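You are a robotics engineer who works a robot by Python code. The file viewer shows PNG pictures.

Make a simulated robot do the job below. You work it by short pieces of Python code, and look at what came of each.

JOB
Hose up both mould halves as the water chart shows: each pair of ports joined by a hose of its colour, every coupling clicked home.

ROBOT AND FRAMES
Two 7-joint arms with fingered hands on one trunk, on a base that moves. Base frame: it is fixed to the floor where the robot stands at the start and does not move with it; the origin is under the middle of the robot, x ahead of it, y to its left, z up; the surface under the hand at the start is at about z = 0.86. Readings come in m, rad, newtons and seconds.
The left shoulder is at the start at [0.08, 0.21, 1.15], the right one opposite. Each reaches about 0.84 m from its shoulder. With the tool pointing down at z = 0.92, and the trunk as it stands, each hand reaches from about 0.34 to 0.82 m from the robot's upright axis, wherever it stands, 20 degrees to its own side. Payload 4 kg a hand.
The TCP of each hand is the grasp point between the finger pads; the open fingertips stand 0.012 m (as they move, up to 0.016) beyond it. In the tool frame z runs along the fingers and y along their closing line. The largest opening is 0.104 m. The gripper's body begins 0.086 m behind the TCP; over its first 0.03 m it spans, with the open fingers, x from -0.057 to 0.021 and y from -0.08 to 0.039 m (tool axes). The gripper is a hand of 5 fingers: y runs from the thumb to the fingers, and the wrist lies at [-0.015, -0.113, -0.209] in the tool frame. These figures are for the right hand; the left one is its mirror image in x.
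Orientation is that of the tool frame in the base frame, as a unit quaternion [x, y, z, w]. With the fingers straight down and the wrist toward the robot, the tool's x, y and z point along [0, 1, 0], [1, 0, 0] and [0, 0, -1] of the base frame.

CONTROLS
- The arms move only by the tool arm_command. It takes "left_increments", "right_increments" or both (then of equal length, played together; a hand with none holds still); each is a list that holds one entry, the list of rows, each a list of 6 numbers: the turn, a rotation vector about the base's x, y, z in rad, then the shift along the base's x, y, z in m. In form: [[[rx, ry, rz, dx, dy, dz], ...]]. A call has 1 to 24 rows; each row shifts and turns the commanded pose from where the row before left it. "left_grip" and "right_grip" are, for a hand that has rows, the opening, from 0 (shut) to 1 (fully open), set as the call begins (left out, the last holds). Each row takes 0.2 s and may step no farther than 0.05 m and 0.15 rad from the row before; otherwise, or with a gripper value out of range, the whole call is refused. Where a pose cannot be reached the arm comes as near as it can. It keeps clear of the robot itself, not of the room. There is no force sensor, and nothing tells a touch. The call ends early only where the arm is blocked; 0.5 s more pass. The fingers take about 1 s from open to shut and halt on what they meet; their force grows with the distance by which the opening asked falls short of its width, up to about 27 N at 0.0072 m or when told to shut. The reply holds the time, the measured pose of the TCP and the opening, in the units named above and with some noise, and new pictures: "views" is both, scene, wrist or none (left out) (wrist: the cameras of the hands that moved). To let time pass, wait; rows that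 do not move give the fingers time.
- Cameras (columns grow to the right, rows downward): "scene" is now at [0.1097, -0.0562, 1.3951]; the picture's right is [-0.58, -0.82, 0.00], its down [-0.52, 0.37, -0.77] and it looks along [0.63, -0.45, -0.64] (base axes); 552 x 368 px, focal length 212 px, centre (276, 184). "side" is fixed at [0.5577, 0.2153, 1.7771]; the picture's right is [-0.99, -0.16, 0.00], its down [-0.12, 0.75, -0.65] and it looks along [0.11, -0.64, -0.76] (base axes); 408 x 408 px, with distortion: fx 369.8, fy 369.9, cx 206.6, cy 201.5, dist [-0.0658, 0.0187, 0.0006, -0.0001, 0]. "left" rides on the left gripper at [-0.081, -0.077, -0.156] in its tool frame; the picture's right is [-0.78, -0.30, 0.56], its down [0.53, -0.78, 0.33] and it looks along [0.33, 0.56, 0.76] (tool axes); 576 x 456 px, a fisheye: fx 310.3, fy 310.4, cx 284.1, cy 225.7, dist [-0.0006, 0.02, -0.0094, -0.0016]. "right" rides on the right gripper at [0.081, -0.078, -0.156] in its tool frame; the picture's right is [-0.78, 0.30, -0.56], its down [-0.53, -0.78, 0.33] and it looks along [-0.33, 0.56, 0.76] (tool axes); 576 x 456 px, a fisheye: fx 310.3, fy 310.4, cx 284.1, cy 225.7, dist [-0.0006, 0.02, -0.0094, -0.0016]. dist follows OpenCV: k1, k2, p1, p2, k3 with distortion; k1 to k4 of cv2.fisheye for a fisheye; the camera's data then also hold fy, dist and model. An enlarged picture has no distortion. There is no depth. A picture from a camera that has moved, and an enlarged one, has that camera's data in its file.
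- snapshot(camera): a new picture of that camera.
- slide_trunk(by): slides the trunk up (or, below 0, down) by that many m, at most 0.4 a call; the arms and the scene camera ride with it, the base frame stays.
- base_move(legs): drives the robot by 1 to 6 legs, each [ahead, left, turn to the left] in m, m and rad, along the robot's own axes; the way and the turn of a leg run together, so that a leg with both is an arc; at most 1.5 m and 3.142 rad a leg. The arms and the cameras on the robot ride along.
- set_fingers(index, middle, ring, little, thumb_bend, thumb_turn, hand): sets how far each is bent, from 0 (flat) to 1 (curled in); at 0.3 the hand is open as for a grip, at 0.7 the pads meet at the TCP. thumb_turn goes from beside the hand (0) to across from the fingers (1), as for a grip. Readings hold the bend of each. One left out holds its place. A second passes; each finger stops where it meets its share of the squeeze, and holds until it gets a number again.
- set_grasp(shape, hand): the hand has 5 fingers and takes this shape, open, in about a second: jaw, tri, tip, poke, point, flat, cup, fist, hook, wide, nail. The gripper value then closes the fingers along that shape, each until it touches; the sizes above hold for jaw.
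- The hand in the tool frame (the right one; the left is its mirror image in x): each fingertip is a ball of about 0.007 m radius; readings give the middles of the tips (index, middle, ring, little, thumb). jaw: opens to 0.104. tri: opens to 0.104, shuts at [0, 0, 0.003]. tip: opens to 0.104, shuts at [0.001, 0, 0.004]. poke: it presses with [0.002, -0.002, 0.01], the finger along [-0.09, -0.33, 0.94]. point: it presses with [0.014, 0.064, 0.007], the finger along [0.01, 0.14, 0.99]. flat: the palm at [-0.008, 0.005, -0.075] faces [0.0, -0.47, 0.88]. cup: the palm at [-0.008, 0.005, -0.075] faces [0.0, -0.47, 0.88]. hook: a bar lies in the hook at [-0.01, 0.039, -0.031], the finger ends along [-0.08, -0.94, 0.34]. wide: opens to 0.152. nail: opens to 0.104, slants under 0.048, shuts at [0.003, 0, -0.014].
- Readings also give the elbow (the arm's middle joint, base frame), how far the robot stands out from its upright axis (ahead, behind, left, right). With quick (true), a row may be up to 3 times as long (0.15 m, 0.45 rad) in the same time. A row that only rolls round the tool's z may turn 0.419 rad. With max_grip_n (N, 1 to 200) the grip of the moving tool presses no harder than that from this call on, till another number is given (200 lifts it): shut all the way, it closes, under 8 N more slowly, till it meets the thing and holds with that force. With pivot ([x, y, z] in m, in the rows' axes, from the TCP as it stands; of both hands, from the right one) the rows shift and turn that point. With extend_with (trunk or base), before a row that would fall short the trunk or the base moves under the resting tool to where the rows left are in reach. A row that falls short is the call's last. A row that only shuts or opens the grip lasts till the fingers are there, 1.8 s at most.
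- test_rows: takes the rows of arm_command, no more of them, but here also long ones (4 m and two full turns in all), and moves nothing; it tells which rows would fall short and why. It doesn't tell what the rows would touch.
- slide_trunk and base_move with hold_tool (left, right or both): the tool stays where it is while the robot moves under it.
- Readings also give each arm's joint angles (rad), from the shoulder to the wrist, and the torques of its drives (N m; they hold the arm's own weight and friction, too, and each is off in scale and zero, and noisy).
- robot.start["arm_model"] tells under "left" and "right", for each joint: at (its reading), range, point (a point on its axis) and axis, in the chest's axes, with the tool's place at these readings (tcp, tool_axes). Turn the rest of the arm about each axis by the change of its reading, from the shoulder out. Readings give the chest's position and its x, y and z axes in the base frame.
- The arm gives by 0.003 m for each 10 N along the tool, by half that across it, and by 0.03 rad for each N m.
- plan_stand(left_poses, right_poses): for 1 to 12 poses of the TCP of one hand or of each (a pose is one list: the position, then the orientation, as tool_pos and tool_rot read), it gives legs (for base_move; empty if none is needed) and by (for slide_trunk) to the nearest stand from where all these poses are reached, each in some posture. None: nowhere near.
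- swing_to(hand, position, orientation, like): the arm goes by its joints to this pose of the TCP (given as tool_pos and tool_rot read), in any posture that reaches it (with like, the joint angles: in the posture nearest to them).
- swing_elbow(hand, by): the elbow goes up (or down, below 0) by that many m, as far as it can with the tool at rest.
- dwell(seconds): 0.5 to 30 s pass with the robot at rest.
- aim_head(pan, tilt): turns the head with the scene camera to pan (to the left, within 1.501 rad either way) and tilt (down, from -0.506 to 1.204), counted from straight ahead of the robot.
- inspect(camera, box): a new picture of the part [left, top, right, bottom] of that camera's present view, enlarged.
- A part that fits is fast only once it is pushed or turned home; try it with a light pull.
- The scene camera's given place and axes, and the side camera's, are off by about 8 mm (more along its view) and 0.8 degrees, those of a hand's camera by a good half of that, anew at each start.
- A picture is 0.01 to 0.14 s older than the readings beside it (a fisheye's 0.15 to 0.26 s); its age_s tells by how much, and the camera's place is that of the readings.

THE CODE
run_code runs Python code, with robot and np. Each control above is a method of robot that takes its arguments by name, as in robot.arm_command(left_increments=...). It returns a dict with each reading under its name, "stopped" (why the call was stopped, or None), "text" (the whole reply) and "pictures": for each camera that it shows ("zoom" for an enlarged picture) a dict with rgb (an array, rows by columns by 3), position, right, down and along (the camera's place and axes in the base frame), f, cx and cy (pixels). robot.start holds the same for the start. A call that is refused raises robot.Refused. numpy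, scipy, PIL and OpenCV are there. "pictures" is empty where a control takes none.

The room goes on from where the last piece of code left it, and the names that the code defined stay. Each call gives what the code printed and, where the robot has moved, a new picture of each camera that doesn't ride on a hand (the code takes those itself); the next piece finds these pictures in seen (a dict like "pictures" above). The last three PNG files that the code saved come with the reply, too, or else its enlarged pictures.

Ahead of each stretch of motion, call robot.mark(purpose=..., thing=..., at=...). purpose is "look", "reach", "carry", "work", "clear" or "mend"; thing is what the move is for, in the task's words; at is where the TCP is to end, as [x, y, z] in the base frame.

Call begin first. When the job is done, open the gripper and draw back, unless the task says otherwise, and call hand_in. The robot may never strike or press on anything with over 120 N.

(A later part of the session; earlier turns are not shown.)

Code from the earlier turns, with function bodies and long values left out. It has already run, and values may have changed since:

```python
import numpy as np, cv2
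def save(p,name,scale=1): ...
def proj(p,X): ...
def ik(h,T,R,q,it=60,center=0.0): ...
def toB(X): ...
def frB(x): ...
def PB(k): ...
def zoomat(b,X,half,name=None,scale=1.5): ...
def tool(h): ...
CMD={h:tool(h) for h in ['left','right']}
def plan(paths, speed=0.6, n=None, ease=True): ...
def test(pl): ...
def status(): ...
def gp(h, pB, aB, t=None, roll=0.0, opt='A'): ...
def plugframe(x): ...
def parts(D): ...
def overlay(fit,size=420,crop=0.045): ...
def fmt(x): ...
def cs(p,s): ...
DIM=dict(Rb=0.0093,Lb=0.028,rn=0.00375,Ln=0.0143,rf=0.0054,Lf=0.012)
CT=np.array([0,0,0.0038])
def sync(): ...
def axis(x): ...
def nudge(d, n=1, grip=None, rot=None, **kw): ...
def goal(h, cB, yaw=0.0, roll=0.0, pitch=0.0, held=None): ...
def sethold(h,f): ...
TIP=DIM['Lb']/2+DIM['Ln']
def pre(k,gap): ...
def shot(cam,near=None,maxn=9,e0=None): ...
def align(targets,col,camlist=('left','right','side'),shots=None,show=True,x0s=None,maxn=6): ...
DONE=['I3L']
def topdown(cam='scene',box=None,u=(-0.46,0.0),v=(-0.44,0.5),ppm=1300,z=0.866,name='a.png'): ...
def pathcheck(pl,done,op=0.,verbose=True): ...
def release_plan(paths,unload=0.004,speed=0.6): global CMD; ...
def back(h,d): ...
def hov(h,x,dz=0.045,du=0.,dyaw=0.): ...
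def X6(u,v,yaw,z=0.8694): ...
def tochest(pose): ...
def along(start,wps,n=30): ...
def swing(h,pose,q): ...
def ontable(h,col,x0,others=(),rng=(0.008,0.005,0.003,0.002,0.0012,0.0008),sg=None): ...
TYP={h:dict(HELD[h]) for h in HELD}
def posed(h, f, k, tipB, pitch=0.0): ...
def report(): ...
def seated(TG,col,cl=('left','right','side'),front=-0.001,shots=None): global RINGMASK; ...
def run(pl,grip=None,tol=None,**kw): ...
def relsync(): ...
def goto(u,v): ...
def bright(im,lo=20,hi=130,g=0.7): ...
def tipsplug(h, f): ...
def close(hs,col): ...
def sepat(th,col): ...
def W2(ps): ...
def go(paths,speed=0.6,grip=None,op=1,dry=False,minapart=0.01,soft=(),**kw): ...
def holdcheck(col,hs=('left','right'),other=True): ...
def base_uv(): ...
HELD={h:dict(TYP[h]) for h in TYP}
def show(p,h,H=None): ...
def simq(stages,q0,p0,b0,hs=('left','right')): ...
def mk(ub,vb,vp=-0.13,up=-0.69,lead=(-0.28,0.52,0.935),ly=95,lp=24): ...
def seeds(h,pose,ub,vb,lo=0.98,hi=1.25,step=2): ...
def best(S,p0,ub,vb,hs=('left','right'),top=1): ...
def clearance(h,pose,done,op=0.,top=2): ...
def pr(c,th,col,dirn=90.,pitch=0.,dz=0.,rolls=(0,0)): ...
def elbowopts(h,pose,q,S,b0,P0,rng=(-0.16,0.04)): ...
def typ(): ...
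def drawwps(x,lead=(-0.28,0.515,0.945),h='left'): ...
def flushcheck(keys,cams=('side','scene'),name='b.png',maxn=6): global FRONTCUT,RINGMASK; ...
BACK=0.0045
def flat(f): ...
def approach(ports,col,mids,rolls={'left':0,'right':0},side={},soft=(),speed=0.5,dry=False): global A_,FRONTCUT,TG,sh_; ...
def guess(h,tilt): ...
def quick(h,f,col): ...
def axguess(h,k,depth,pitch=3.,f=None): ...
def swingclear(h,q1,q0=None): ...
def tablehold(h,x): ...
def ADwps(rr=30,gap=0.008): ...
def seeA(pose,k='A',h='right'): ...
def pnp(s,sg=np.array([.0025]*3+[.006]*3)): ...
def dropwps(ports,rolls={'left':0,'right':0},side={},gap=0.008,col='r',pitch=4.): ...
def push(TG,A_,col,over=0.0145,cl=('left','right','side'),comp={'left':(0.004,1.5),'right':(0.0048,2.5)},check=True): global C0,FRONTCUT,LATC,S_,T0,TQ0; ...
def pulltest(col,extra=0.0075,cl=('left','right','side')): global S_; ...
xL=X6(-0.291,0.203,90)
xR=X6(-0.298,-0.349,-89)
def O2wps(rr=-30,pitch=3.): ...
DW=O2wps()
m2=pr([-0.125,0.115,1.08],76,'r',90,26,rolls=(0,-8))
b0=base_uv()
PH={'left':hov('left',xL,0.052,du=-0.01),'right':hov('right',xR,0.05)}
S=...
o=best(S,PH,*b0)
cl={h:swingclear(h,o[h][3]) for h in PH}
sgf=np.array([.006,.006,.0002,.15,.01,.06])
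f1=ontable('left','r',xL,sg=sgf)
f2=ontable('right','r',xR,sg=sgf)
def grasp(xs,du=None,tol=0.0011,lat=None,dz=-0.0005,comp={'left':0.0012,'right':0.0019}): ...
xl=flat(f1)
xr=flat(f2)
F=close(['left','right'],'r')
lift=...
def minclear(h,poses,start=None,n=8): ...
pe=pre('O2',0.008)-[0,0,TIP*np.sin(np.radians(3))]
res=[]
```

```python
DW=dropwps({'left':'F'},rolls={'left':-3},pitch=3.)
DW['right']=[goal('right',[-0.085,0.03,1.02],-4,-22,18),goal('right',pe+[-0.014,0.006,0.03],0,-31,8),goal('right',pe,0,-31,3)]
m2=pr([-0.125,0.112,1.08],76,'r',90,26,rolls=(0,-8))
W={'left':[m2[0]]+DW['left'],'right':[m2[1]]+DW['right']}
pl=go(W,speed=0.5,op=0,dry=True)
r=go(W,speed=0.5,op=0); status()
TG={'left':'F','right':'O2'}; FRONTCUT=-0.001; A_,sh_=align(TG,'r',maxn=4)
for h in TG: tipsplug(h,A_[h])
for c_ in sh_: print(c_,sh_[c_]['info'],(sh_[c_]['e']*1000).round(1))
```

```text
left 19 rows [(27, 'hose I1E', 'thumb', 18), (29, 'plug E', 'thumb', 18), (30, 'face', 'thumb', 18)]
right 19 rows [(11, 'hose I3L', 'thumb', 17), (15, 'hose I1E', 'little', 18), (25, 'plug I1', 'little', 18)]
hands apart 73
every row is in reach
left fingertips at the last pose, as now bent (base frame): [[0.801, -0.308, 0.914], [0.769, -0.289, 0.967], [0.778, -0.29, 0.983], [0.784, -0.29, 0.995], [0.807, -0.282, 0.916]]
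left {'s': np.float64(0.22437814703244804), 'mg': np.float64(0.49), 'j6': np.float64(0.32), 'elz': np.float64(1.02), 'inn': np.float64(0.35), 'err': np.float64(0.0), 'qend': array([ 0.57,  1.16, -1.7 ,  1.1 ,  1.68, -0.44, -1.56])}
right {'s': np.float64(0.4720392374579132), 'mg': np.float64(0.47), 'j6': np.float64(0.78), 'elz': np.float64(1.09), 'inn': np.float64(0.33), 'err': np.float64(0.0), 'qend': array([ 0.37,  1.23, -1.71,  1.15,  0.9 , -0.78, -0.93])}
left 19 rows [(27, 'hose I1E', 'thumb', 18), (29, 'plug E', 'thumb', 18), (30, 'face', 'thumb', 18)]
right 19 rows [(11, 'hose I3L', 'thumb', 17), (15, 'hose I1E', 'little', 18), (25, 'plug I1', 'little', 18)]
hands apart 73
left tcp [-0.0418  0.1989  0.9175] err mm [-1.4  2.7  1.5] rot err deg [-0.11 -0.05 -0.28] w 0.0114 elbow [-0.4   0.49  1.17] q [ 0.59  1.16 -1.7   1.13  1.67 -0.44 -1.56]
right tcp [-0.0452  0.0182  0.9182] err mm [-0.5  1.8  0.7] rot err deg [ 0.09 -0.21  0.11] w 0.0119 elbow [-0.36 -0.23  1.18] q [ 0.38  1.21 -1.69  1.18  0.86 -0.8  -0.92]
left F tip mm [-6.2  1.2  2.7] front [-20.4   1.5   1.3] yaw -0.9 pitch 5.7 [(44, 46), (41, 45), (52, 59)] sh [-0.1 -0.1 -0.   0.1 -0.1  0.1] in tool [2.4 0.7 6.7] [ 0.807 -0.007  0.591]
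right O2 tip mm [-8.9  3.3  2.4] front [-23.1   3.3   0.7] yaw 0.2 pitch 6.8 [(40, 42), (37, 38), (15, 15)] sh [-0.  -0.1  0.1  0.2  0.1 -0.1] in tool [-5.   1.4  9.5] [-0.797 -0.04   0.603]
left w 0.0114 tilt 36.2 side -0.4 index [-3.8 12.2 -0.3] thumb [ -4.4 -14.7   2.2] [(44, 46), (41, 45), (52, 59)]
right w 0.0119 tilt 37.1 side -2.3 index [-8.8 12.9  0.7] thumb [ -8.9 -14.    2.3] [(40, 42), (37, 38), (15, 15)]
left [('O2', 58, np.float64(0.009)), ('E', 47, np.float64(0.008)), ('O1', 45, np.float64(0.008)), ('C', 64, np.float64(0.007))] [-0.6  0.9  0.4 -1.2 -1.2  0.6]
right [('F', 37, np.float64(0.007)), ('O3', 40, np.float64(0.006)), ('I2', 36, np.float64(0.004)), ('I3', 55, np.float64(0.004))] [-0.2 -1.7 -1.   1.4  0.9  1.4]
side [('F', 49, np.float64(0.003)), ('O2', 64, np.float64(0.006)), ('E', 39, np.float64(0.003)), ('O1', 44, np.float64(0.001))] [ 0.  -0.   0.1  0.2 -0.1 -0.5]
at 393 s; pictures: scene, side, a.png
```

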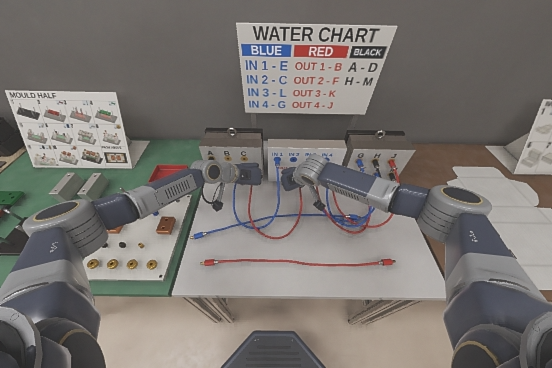

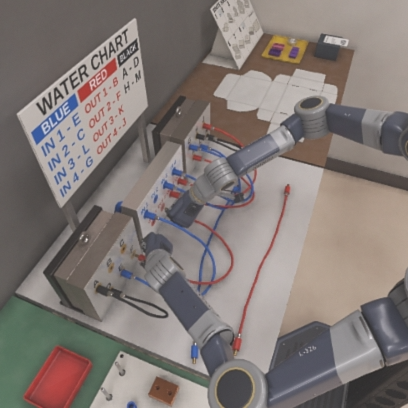

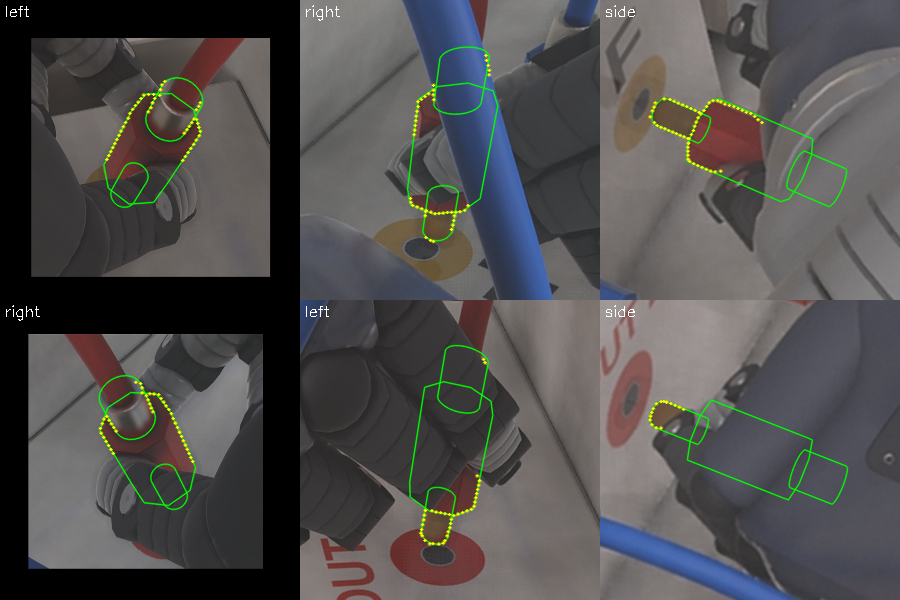

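```python
for h in TG: sethold(h,A_[h])
robot.mark(purpose='work',thing='red hose couplings into F and OUT 2',at=goal('left',pre('F',-0.0143))[0].tolist())
r=run(plan({h:[posed(h,A_[h],TG[h],[-0.002,0,0],A_[h]['x'][4]-np.radians(1.5))] for h in TG},n=2,ease=False))
A_,sh_=align(TG,'r',maxn=4)
for h in TG: print(clearance(h,tool(h),DONE,0,3))
```

```text
left F tip mm [-1.3 -0.   0.6] front [-15.5  -0.1  -0.9] yaw 0.1 pitch 6.2 [(46, 51), (43, 47), (49, 54)] sh [ 0.   0.  -0.1  0.1 -0.  -0. ] in tool [2.6 0.6 6.7] [ 0.827 -0.01   0.561]
right O2 tip mm [-0.9  0.3  0.2] front [-15.1   0.3  -1.2] yaw 0.2 pitch 5.6 [(39, 43), (21, 21), (0, 0)] sh [-0.   0.   0.1  0.1  0.   0. ] in tool [-5.3  1.6  9.8] [-0.804 -0.035  0.594]
[(25, 'face', 'little'), (26, 'hose I1E', 'thumb'), (26, 'plug E', 'thumb')]
[(7, 'hose I3L', 'thumb'), (18, 'hose I1E', 'little'), (23, 'plug I1', 'little')]
at 394 s; pictures: scene, side, a.png
```

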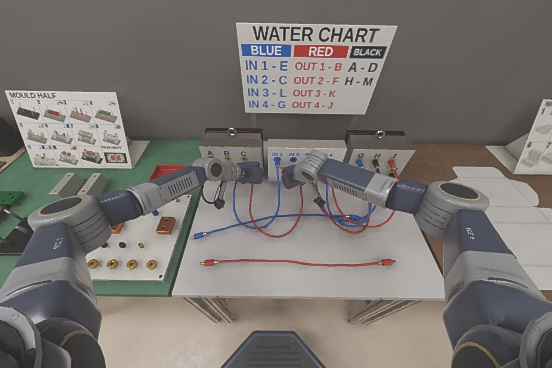

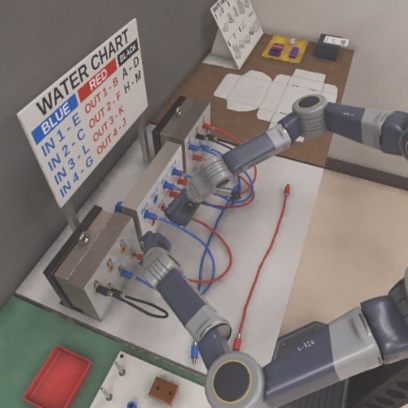

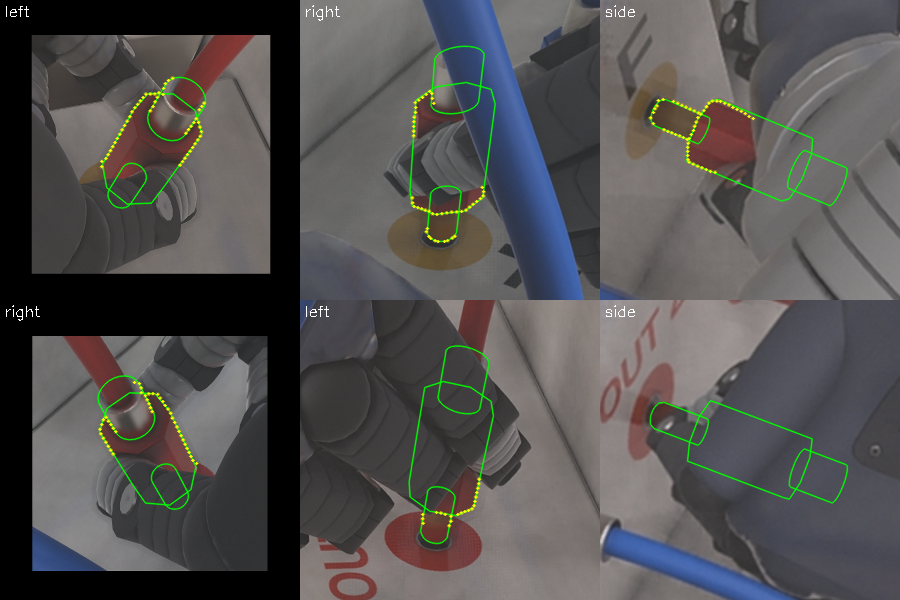

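```python
push(TG,A_,'r',comp={'left':(0.004,1.5),'right':(0.0045,1.8)})
for h in TG: print(clearance(h,tool(h),DONE,0,3))
```

```text
left moved [ 7.1 -2.6  2.2] force [1.8 1.6 3.3] 0.0106
right moved [9.3 0.1 4.6] force [5.  0.8 2.1] 0.0106
left moved [18.  -1.1  2.5] force [12.   5.8  6.5] 0.0106
right moved [18.3  1.3  4.9] force [21.7 -0.4  3.5] 0.01
left F front mm [-0.2 -0.2  0.1] sd 0.23 yaw 0.5 pitch -0.3 [(42, 43), (26, 28), (1, 1)] in tool [-0.5  0.8  5.9] [ 0.767 -0.043  0.64 ]
right O2 front mm [-1.6 -0.1  0.3] sd 0.43 yaw 1.0 pitch -1.8 [(37, 38), (4, 4), (0, 0)] in tool [-1.6  1.8  7.5] [-0.745  0.     0.668]
left w 0.0106 tilt 39.9 side -2.5 index [-2.4 11.3  1.2] thumb [ -4.9 -14.1   0.8] [(42, 43), (26, 28), (1, 1)]
right w 0.01 tilt 41.9 side 0.0 index [-4.5 12.8  0.7] thumb [ -7.4 -12.9   0.4] [(37, 38), (4, 4), (0, 0)]
[(6, 'face', 'little'), (22, 'plug E', 'thumb'), (28, 'hose I1E', 'thumb')]
[(4, 'hose I3L', 'thumb'), (9, 'face', 'thumb'), (13, 'plug I3', 'thumb')]
at 397 s; pictures: scene, side, a.png
```

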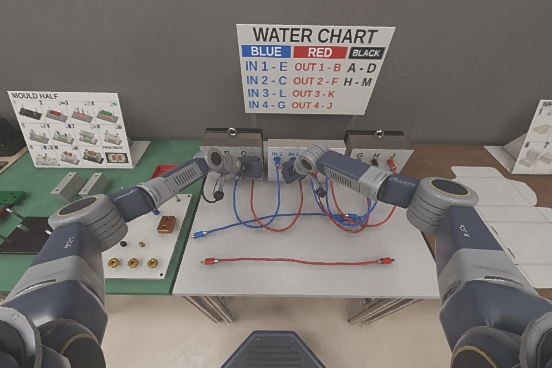

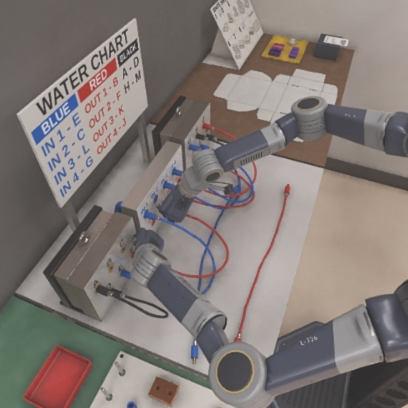

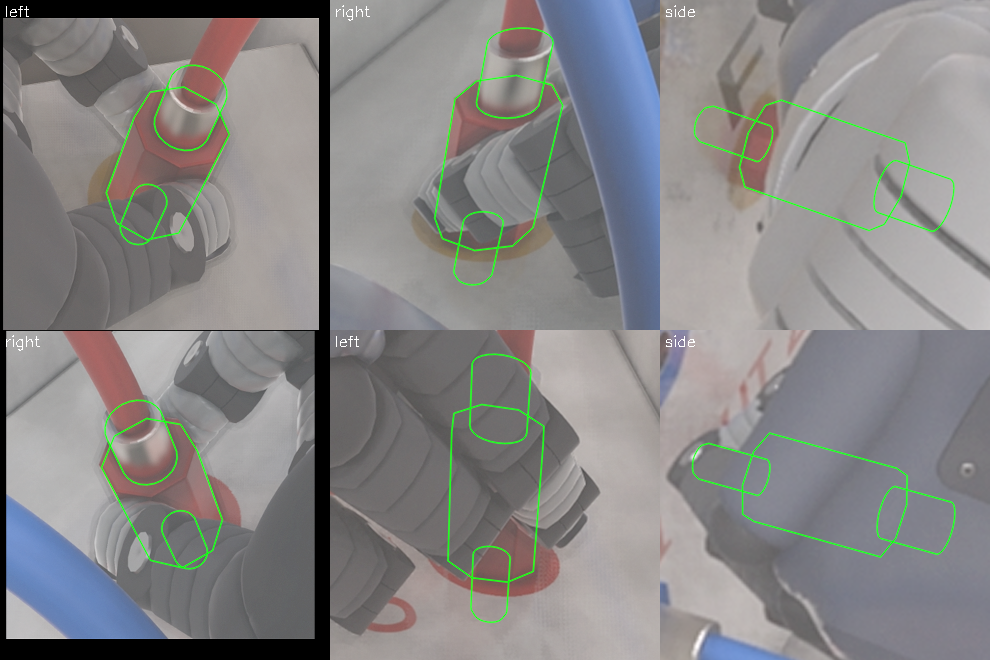

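```python
nudge({'right':[0.004,0,-0.002]},n=2,tol=0.035); report()
S_=seated({'right':'O2'},'r',cl=('right','left','scene'),front=-0.0008); tipsplug('right',S_['right']); print(clearance('right',tool('right'),DONE,0,3))
```

```text
left moved [18.1 -1.2  2.6] force [13.2  4.4  6.2] 0.0102
right moved [20.3 -0.8  5.6] force [29.8  0.9 -4. ] 0.0103
right O2 front mm [-1.1 -0.2  0.3] sd 0.41 yaw 1.3 pitch -1.7 [(35, 35), (5, 5), (13, 13)] in tool [-0.3  1.5  6.1] [-0.748  0.001  0.664]
right w 0.0103 tilt 41.6 side 0.1 index [-2.5 13.1  0.6] thumb [ -6.9 -13.3   0.1] [(35, 35), (5, 5), (13, 13)]
[(2, 'hose I3L', 'thumb'), (7, 'face', 'thumb'), (10, 'plug I3', 'thumb')]
at 397 s; pictures: scene, side, a.png
```

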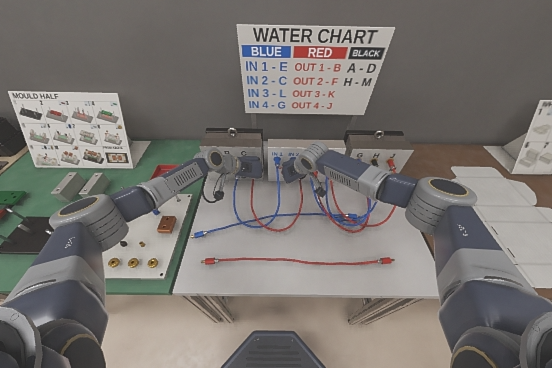

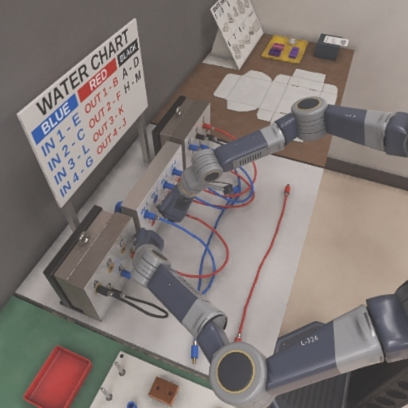

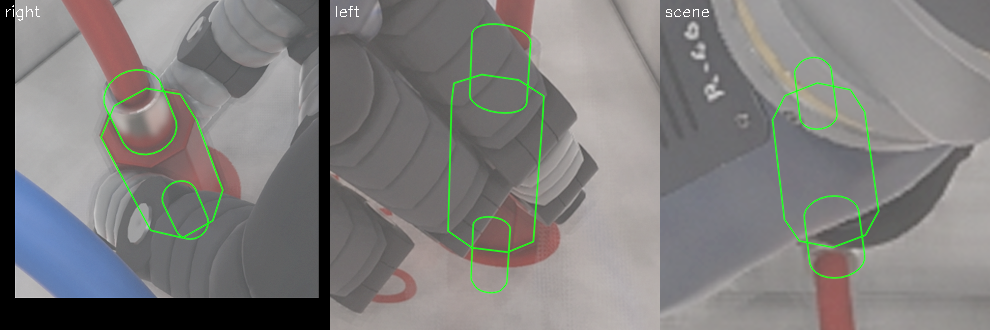

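```python
s=shot('left',near=['O2'],maxn=6); print(s['info'],(s['e']*1000).round(1),s['rms'])
p=zoomat(s['b'],frB(PB('O2')+[-0.012,0,0]),48); q=cs(p,s); x=S_['right']['x'].copy(); im=cv2.resize(bright(p['rgb'],15,110,0.9),None,fx=4,fy=4,interpolation=cv2.INTER_CUBIC); im2=im.copy()
for du,col_ in ((0,(0,255,0)),(-0.0012,(0,0,255))):
    x_=x.copy(); x_[:3]=PB('O2')+[-DIM['Lb']/2+du,0,0]; x_[3]=0; x_[4]=0; c_,R_=plugframe(x_); Vv=parts(DIM)
    for pt in proj(q,c_+Vv['body'][8:]@R_.T): cv2.circle(im2,(int(pt[0]*4),int(pt[1]*4)),2,col_,-1)
    for pt in proj(q,c_+Vv['fer'][24:]@R_.T): cv2.circle(im2,(int(pt[0]*4),int(pt[1]*4)),1,col_,-1)
c0=(proj(q,frB(PB('O2')+[-0.018,0,0])[None])[0]*4).astype(int); cr=lambda a:a[max(0,c0[1]-560):c0[1]+480,max(0,c0[0]-330):c0[0]+370]
save(np.hstack([cr(im),cr(im2)]),'a.png')
```

```text
[('O1', 64, np.float64(0.0)), ('C', 64, np.float64(-0.003)), ('E', 45, np.float64(-0.001))] [-0.9  1.3 -1.2  0.4 -1.8  0.4] 0.05286831568119522
at 397 s; pictures: a.png
```

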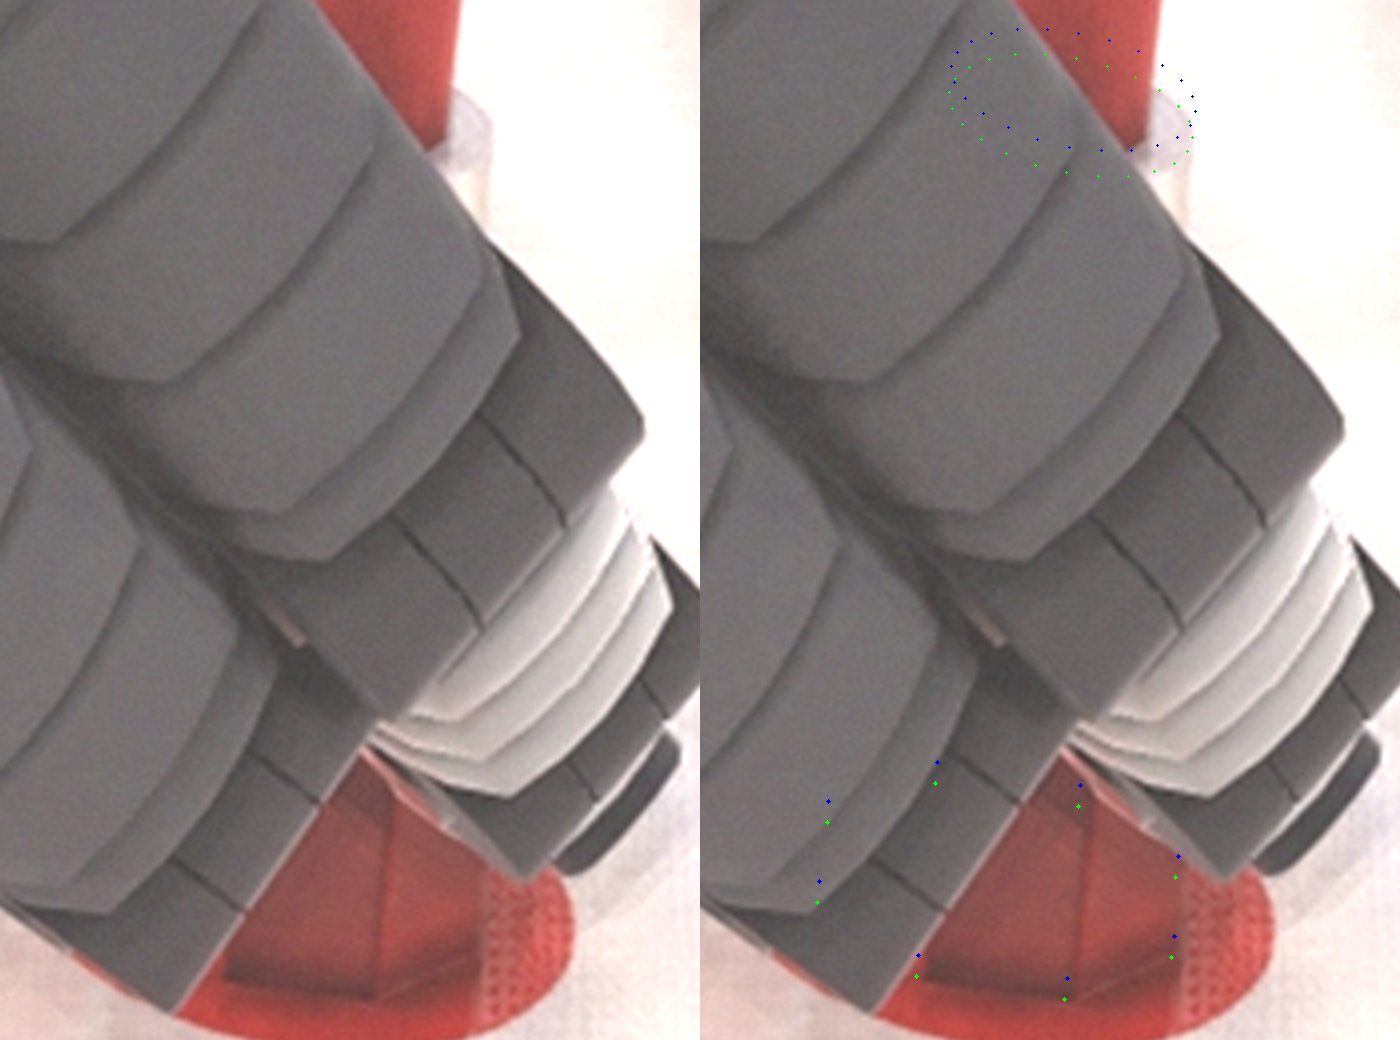

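```python
pulltest('r',cl=('left','right','scene'))
D2=DONE+['O2F']
xL=X6(-0.341,0.309,97); xR=X6(-0.332,-0.241,-83)
print(clearance('left',hov('left',xL,0),D2,1,2),clearance('right',hov('right',xR,0),D2,1,2))
for rl in (0,-10): print('B',rl,[clearance('left',p,D2,0,2) for p in [goal('left',pre('B',0.008),0,rl,4,held=TYP['left']),goal('left',pre('B',-0.0183),0,rl,held=TYP['left'])]])
for rl in (10,15,20,25,30,35): print('O1',rl,[clearance('right',p,D2,0,3) for p in [goal('right',pre('O1',0.008),0,rl,4,held=TYP['right']),goal('right',pre('O1',-0.0183),0,rl,held=TYP['right'])]])
```

```text
{'left': array([-19.4,  -3.2,  -0.2]), 'right': array([-20.8,   3.1,  -1.9])}
left moved [15.6  0.8  2.5] force [-10.3   4.7   6.1] 0.0095
right moved [17.1 -0.3  3.3] force [-2.5 -1.5 -1.5] 0.0098
left F front mm [-0.4  0.   0.2] sd 0.24 yaw -0.9 pitch -0.6 [(46, 46), (27, 27), (0, 0)] in tool [1.3 0.9 6.7] [ 0.754 -0.011  0.657]
right O2 front mm [-1.8 -0.1  0.1] sd 0.45 yaw 0.8 pitch -0.3 [(38, 38), (3, 3), (5, 5)] in tool [-2.1  1.8  7.5] [-0.749 -0.007  0.663]
[(33, 'table', 'middle'), (99, 'hose I1E', 'index')] [(33, 'table', 'middle'), (65, 'hose O3K', 'index')]
B 0 [[(26, 'hose AD', 'thumb'), (30, 'plug A', 'thumb')], [(7, 'face', 'thumb'), (22, 'plug A', 'thumb')]]
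B -10 [[(31, 'hose AD', 'thumb'), (32, 'plug A', 'thumb')], [(6, 'face', 'little'), (26, 'plug A', 'thumb')]]
O1 10 [[(6, 'hose I1E', 'middle'), (9, 'plug I1', 'little'), (21, 'hose O2F', 'thumb')], [(4, 'plug I1', 'little'), (5, 'face', 'little'), (9, 'hose I1E', 'middle')]]
O1 15 [[(12, 'hose I1E', 'middle'), (14, 'hose I3L', 'wrist'), (15, 'plug I1', 'little')], [(5, 'face', 'little'), (7, 'hose I3L', 'palm'), (8, 'plug I1', 'ring')]]
O1 20 [[(6, 'hose I3L', 'palm'), (11, 'hose I4G', 'wrist'), (13, 'hose O2F', 'thumb')], [(-2, 'hose I3L', 'palm'), (5, 'face', 'little'), (6, 'hose I4G', 'camera')]]
O1 25 [[(-3, 'hose I3L', 'palm'), (-2, 'hose I4G', 'wrist'), (9, 'hose O2F', 'thumb')], [(-12, 'hose I3L', 'palm'), (-5, 'hose I4G', 'wrist'), (5, 'face', 'little')]]
O1 30 [[(-15, 'hose I4G', 'wrist'), (-12, 'hose I3L', 'palm'), (5, 'hose O2F', 'thumb')], [(-19, 'hose I3L', 'palm'), (-17, 'hose I4G', 'wrist'), (3, 'plug I3', 'palm')]]
O1 35 [[(-27, 'hose I4G', 'wrist'), (-18, 'hose I3L', 'palm'), (0, 'hose O2F', 'thumb')], [(-30, 'hose I4G', 'wrist'), (-18, 'hose I3L', 'palm'), (-3, 'plug I3', 'palm')]]
at 399 s; pictures: scene, side, a.png
```

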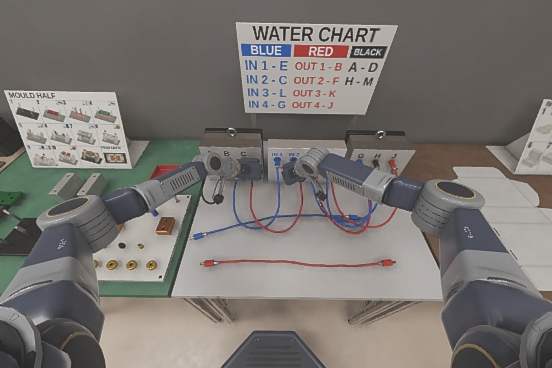

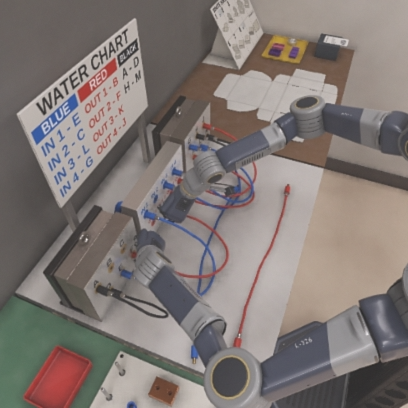

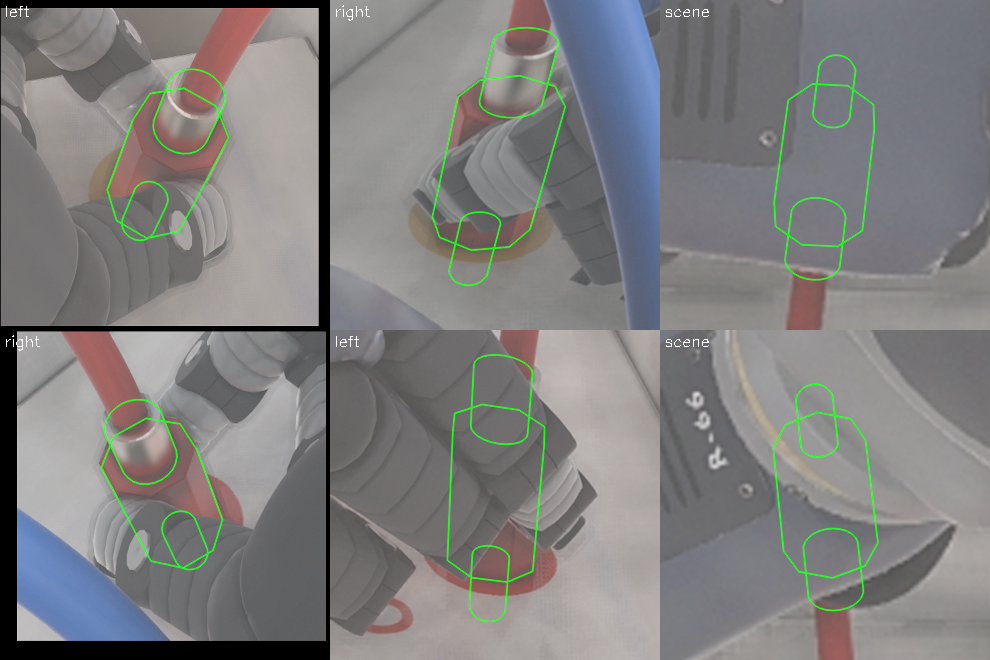

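```python
def edgelook(k,cam,roll,name='a.png',sc=3):
    s=shot(cam,near=[k],maxn=6); p=zoomat(s['b'],frB(PB(k)+[-0.012,0,0]),{'side':34,'scene':46}.get(cam,48)); q=cs(p,s); im=cv2.resize(bright(p['rgb'],15,130,0.9),None,fx=sc,fy=sc,interpolation=cv2.INTER_CUBIC)
    for du,col_ in ((0,(0,255,0)),(-0.0012,(0,0,255))):
        c_,R_=plugframe(np.r_[PB(k)+[-DIM['Lb']/2+du,0,0],0,0,roll]); Vv=parts(DIM)
        for pt in proj(q,c_+Vv['body']@R_.T): cv2.circle(im,(int(pt[0]*sc),int(pt[1]*sc)),2,col_,-1)
        for pt in proj(q,c_+Vv['fer'][24:]@R_.T): cv2.circle(im,(int(pt[0]*sc),int(pt[1]*sc)),1,col_,-1)
    c0=(proj(q,frB(PB(k)+[-0.018,0,0])[None])[0]*sc).astype(int); out=im[max(0,c0[1]-420):c0[1]+380,max(0,c0[0]-300):c0[0]+300]
    if name: save(out,name)
    return out
nudge({'right':[-0.003,0,0]},n=1,tol=0.03); report()
_=edgelook('O2','left',S_['right']['x'][5])
```

```text
left moved [15.5  1.   2.5] force [-10.    4.2   5.5] 0.0094
right moved [15.8 -2.1  2.9] force [-8.2 -0.9  0.9] 0.0092
at 399 s; pictures: scene, side, a.png
```

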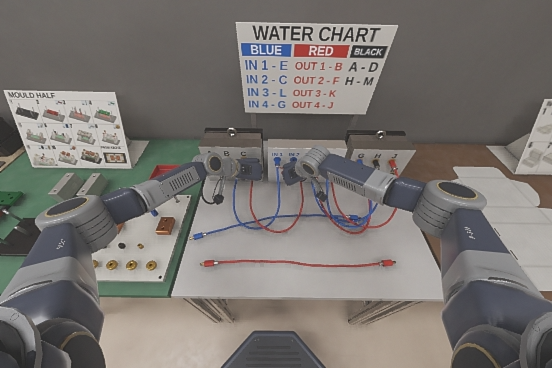

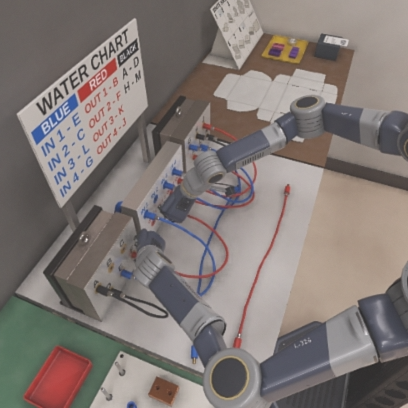

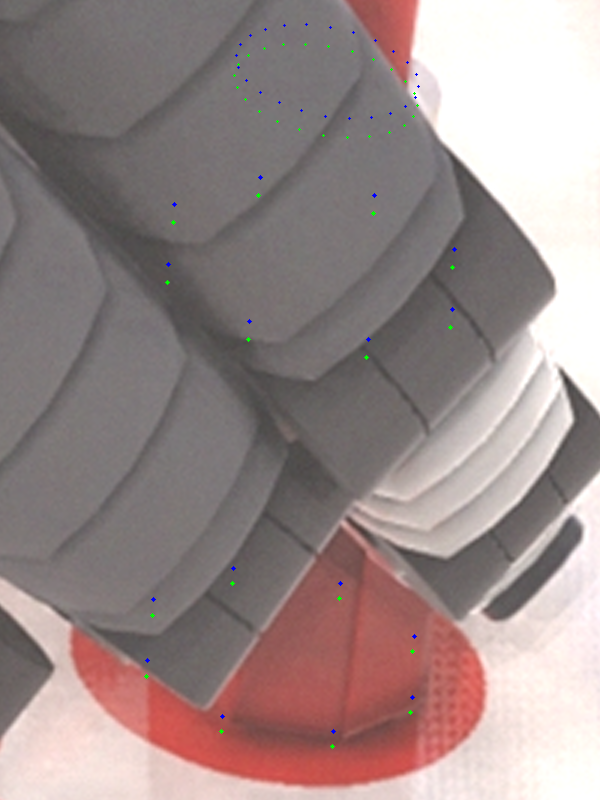

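```python
DONE.append('O2F'); relsync(); typ()
rel={'left':[back('left',[-0.014,-0.002,0.035]),goal('left',[-0.07,0.205,1.03],6),goal('left',[-0.12,0.33,1.07],45)],
     'right':[back('right',[-0.016,0.009,0.03]),goal('right',[-0.08,0.03,1.025],-4,-20),goal('right',[-0.12,-0.13,1.08],-45)]}
pl=release_plan(rel,unload=0.005); pc=pathcheck(pl,DONE,1); t=test(pl)['text']; assert 'every row is in reach' in t
assert min(pc[h][0][0] for h in pc)>-1
robot.mark(purpose='clear',thing='red hose OUT 2 - F',at=rel['left'][-1][0].tolist())
r=run(pl,grip={'left':0.31,'right':0.31})
robot.mark(purpose='reach',thing='red hose for OUT 1 - B',at=hov('left',xL,0.0)[0].tolist())
goto(-0.87,0.03); b0=base_uv(); _=flushcheck(['F','O2'],name='c.png'); td=topdown('scene',name='a.png')
def O1wps(rr=15,pitch=4.):
    W=dropwps({'left':'B'},rolls={'left':-3},pitch=pitch+2); pe=pre('O1',0.008)-[0,0,TIP*np.sin(np.radians(pitch))]
    W['right']=[goal('right',[-0.085,0.062,1.02],-4,rr*0.75,18),goal('right',pe+[-0.014,-0.006,0.03],0,rr,pitch+5),goal('right',pe,0,rr,pitch)]
    return W
DW=O1wps(); m2=pr([-0.125,0.178,1.085],74,'r',90,26,rolls=(0,3))
lift=[(goal('left',[-0.342,0.30,0.925],95,0,17),goal('right',[-0.335,-0.233,0.925],-85,0,17)),pr([-0.335,0.034,1.01],14,'r',91,25),pr([-0.33,0.035,1.08],45,'r',90,26)]
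PH={'left':hov('left',xL,0.05),'right':hov('right',xR,0.05)}
for vp in (0.12,0.18):
    S=[{'left':[hov('left',xL,0)],'right':[hov('right',xR,0)]},W2(lift),('base',-0.69,vp),{'left':[m2[0]]+DW['left'],'right':[m2[1]]+DW['right']}]
    o=best(S,PH,*b0,top=2)
```

```text
left 18 rows [(5, 'plug F', 'index', 0), (7, 'face', 'thumb', 0), (14, 'plug E', 'thumb', 0), (19, 'hose O2F', 'index', 0)]
right 18 rows [(1, 'hose I3L', 'thumb', 0), (1, 'plug O2', 'index', 2), (8, 'plug I3', 'thumb', 4), (9, 'face', 'thumb', 0)]
hands apart 78
base [-0.8628  0.0293] 0.4
F front mm [-0.1  0.3  0. ] sd 0.25 yaw -0.9 pitch 0.0 [(63, 63), (52, 54)]
O2 front mm [-0.3 -0.2 -0.2] sd 0.26 yaw 0.9 pitch 1.2 [(51, 51), (42, 42)]
-0.8627625865575517 0.029268193293966422 left ((0.27), (1.01), [((0.51), (1.4), (1.0)), ((0.43), (1.16), (1.01)), ((0.45), (0.59), (1.02))], ([ 0.53,  0.46, -1.01,  1.54, -0.49, -1.53,  0.31]), ([ 0.8 ,  1.13, -1.44,  1.26,  1.59, -0.74, -1.67]))
-0.8627625865575517 0.029268193293966422 left ((0.13), (1.0), [((0.57), (1.34), (0.99)), ((0.45), (1.11), (0.99)), ((0.45), (1.05), (0.99))], ([ 0.34,  0.37, -0.71,  1.54, -0.6 , -1.47,  0.21]), ([ 0.61,  0.79, -0.81,  1.26,  1.13, -1.1 , -1.77]))
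-0.8627625865575517 0.029268193293966422 right ((0.16), (0.99), [((0.75), (1.14), (0.99)), ((0.46), (1.14), (0.99)), ((0.46), (0.71), (0.99))], ([ 0.51,  0.3 , -0.83,  1.64, -0.5 , -1.29,  0.01]), ([ 0.46,  0.73, -0.98,  1.01,  1.59, -0.74, -1.97]))
-0.8627625865575517 0.029268193293966422 right ((0.13), (0.99), [((0.79), (1.11), (0.99)), ((0.46), (1.11), (0.99)), ((0.46), (0.87), (0.99))], ([ 0.27,  0.25, -0.53,  1.64, -0.56, -1.25, -0.06]), ([ 0.31,  0.64, -0.62,  1.01,  1.36, -0.87, -1.99]))
-0.8627625865575517 0.029268193293966422 left ((0.27), (1.01), [((0.51), (1.4), (1.0)), ((0.43), (1.16), (1.01)), ((0.45), (0.62), (1.02))], ([ 0.53,  0.46, -1.01,  1.54, -0.49, -1.53,  0.31]), ([ 0.68,  1.1 , -1.42,  1.28,  1.41, -0.71, -1.47]))
-0.8627625865575517 0.029268193293966422 left ((0.13), (1.0), [((0.57), (1.34), (0.99)), ((0.45), (1.11), (0.99)), ((0.45), (0.98), (0.99))], ([ 0.34,  0.37, -0.71,  1.54, -0.6 , -1.47,  0.21]), ([ 0.51,  0.79, -0.86,  1.28,  1.05, -1.03, -1.62]))
-0.8627625865575517 0.029268193293966422 right ((0.17), (1.0), [((0.7), (1.2), (1.0)), ((0.46), (1.2), (1.0)), ((0.46), (0.27), (1.02))], ([ 0.7 ,  0.4 , -1.13,  1.64, -0.42, -1.34,  0.12]), ([ 0.68,  0.92, -1.4 ,  1.  ,  2.07, -0.67, -2.16]))
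-0.8627625865575517 0.029268193293966422 right ((0.16), (0.99), [((0.75), (1.14), (0.99)), ((0.46), (1.14), (0.99)), ((0.46), (0.86), (0.99))], ([ 0.51,  0.3 , -0.83,  1.64, -0.5 , -1.29,  0.01]), ([ 0.56,  0.72, -0.91,  1.  ,  1.61, -0.88, -2.07]))
at 406 s; pictures: scene, side, c.png, a.png
```

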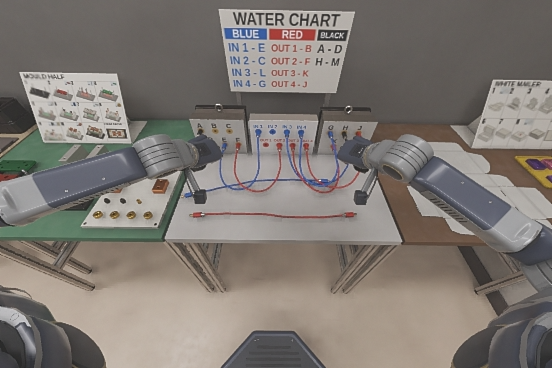

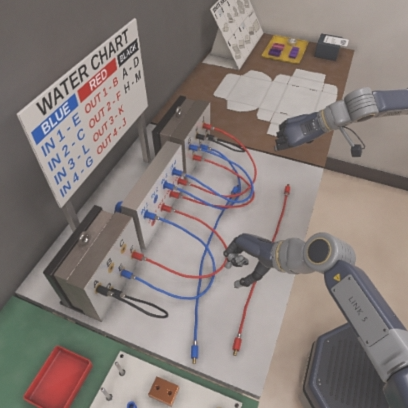

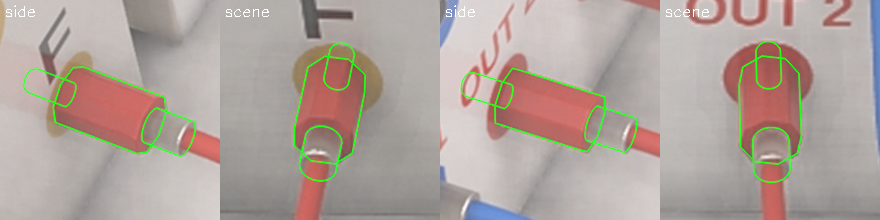

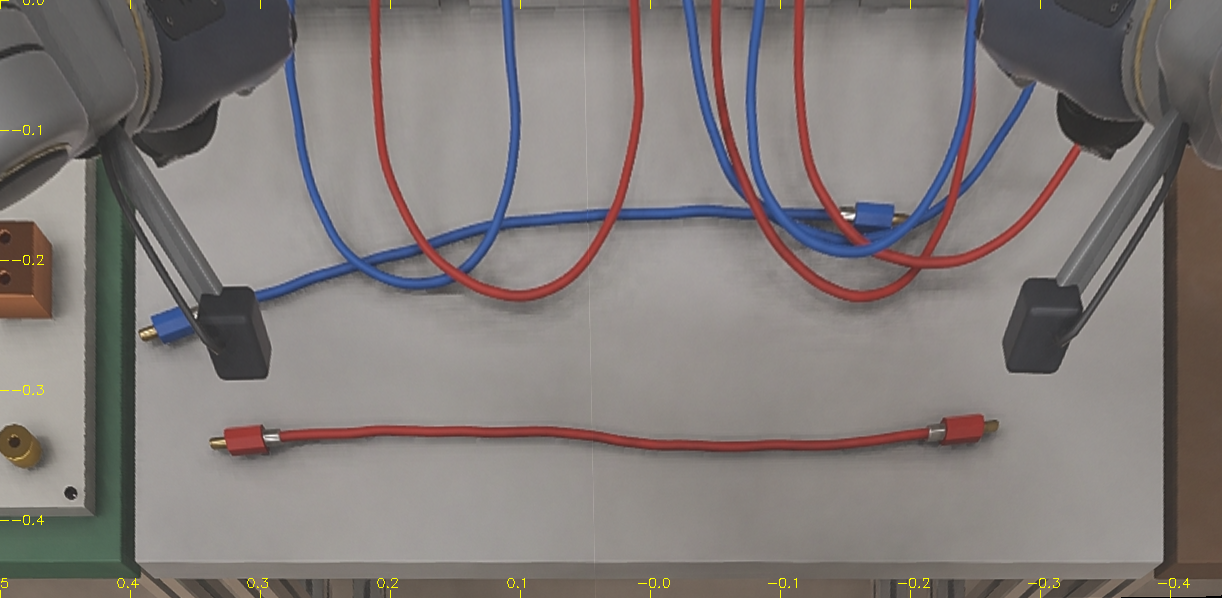

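```python
QS={'left':ik('left',*tochest(PH['left']),np.array([0.49,0.44,-0.95,1.54,-0.51,-1.52,0.29]))[0],'right':ik('right',*tochest(PH['right']),np.array([0.55,0.32,-0.9,1.64,-0.48,-1.3,0.03]))[0]}
cl={h:swingclear(h,QS[h]) for h in PH}; assert min(cl.values())>12
for h in PH: swing(h,PH[h],QS[h])
sgf=np.array([.006,.006,.0006,.15,.01,.06])
f1=ontable('left','r',xL,sg=sgf); f2=ontable('right','r',xR,sg=sgf); save(np.hstack([overlay(f1),overlay(f2)]),'b.png')
for f_,x_ in ((f1,xL),(f2,xR)): assert np.linalg.norm(f_['x'][:2]-x_[:2])<0.008 and f_['inl'][0][0]>65
xl=flat(f1); xr=flat(f2); xr[2]=0.8702
grasp({'left':xl,'right':xr},comp={'left':0.0012,'right':0.0016})
F=close(['left','right'],'r')
for h in F: print(fmt(F[h]['x']))
```

```text
swing left (83, 'table', 'middle') apart (248, 'camera', 'camera') [[-0.3, 0.24, 1.08], [-0.26, 0.23, 1.09], [-0.24, 0.23, 1.08], [-0.24, 0.25, 1.05], [-0.28, 0.28, 0.99], [-0.34, 0.3, 0.92]]
swing right (68, 'hose I4G', 'index') apart (253, 'camera', 'camera') [[-0.3, -0.2, 1.08], [-0.27, -0.19, 1.08], [-0.26, -0.2, 1.06], [-0.27, -0.21, 1.03], [-0.29, -0.22, 0.98], [-0.33, -0.23, 0.92]]
left u -0.3405 v 0.3077 z 0.8695 yaw 95.6 pitch -0.1 roll 0.0 [(85, 85)] [-0.  0.]
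right u -0.3358 v -0.2411 z 0.8677 yaw -83.5 pitch -0.0 roll -0.4 [(85, 85)] [-0.  0.]
left pinch error mm [-0.5 -0.3  0.2]
right pinch error mm [ 0.1  1.8 -0. ]
left w 0.0217 tilt 40.7 side 0.6 index [-7.  13.   0.3] thumb [ -7.3 -15.8   0.7] [(43, 44)]
right w 0.0186 tilt 40.2 side -0.5 index [-6.5 13.6  1.6] thumb [ -6.3 -13.7   1.8] [(44, 45)]
u -0.3408 v 0.3084 z 0.8693 yaw 95.0 pitch -0.6 roll 0.1
u -0.3348 v -0.2399 z 0.8691 yaw -84.0 pitch -0.4 roll -1.6
at 414 s; pictures: scene, side, b.png, a.png
```

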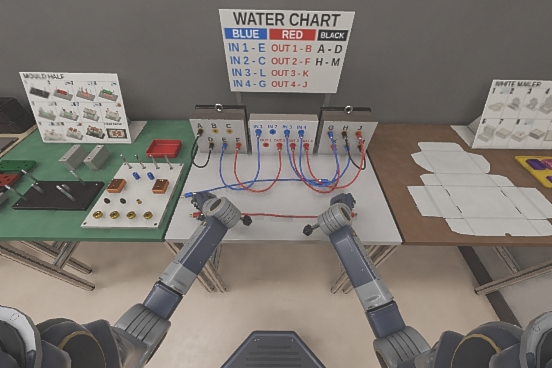

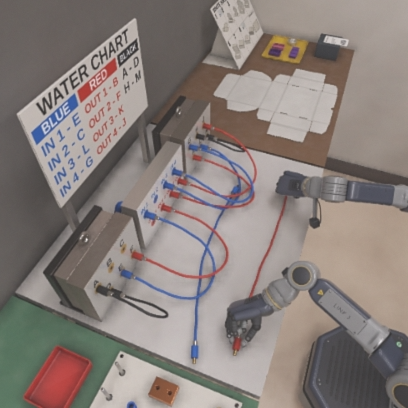

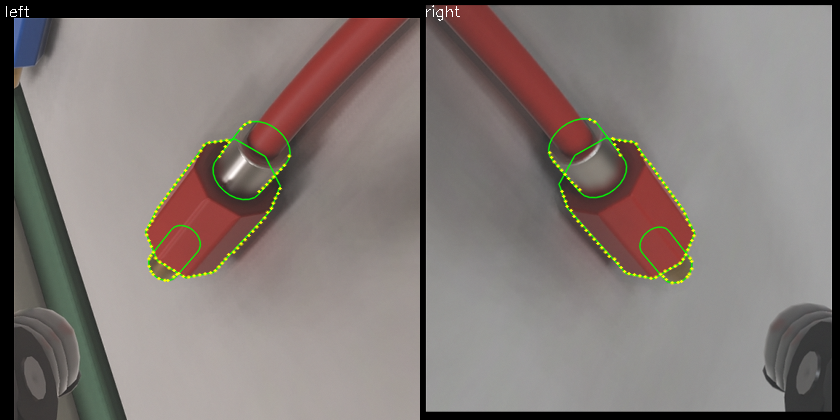

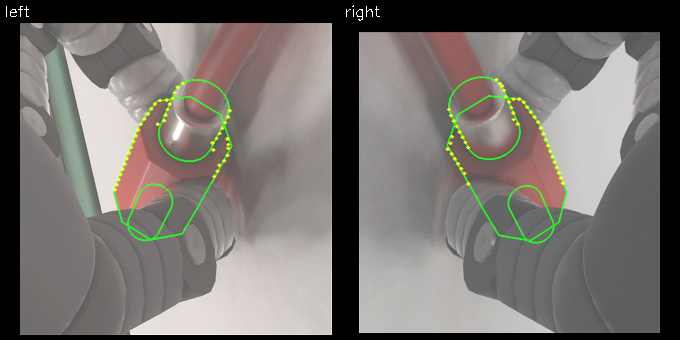

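```python
sync()
lift=[(goal('left',[-0.341,0.30,0.925],95,0,17),goal('right',[-0.335,-0.232,0.925],-85,0,17)),pr([-0.335,0.034,1.01],14,'r',91,25),pr([-0.33,0.05,1.08],45,'r',90,26)]
robot.mark(purpose='carry',thing='red hose to B and OUT 1',at=goal('left',pre('B',0.008))[0].tolist())
r=go(W2(lift),speed=0.5,op=0); goto(-0.69,0.15)
holdcheck('r',other=False)
pe=pre('O1',0.008)-[0,0,TIP*np.sin(np.radians(4))]; res=[]
for rr in (13,15,17):
  pf=goal('right',pe,0,rr,4)
  for dv in (0.0,-0.005,-0.01):
    p1=goal('right',pe+[-0.014,dv,0.03],0,rr,9); c1=minclear('right',[p1,pf],n=4)
    for v2 in (0.05,0.065):
        p2=goal('right',[-0.085,v2,1.02],-4,rr*0.7,18); res.append((min(c1,minclear('right',[p2,p1],n=6)),rr,dv,v2,clearance('right',goal('right',pre('O1',-0.018),0,rr),DONE,0,3)))
for r_ in sorted(res,reverse=True)[:6]: print(r_)
print(show(CMD['left'],'left',HELD['left']),show(CMD['right'],'right',HELD['right']))
```

```text
left 19 rows [(35, 'table', 'middle', 0), (99, 'hose I1E', 'index', 0), (119, 'hose O2F', 'index', 2)]
right 19 rows [(36, 'table', 'middle', 0), (73, 'hose O3K', 'index', 0), (75, 'hose I4G', 'index', 3)]
hands apart 86
base [-0.6932  0.1509] -0.34
left w 0.0167 tilt 38.5 side 2.3 index [-5.4 12.9 -1. ] thumb [ -6.4 -14.1   1.4] [(44, 44)]
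right w 0.0157 tilt 39.2 side 0.1 index [-6.6 13.   0.2] thumb [ -5.5 -13.1   2.2] [(45, 45)]
((7, 'hose I1E', 'index'), 17, -0.01, 0.05, [(5, 'hose I3L', 'palm'), (6, 'face', 'little'), (11, 'plug I1', 'ring')])
((6, 'hose I1E', 'index'), 15, -0.01, 0.05, [(6, 'face', 'little'), (8, 'hose I3L', 'palm'), (9, 'plug I1', 'ring')])
((5, 'hose I1E', 'index'), 17, -0.01, 0.065, [(5, 'hose I3L', 'palm'), (6, 'face', 'little'), (11, 'plug I1', 'ring')])
((5, 'hose I1E', 'index'), 13, -0.01, 0.05, [(6, 'face', 'little'), (8, 'plug I1', 'ring'), (11, 'hose I3L', 'wrist')])
((4, 'hose I1E', 'index'), 15, -0.01, 0.065, [(6, 'face', 'little'), (8, 'hose I3L', 'palm'), (9, 'plug I1', 'ring')])
((3, 'hose I1E', 'index'), 17, -0.005, 0.05, [(5, 'hose I3L', 'palm'), (6, 'face', 'little'), (11, 'plug I1', 'ring')])
([-0.159, 0.387, 1.079], np.float64(43.0), np.float64(28.1)) ([-0.159, -0.051, 1.079], np.float64(-45.1), np.float64(27.1))
at 421 s; pictures: scene, side, a.png
```

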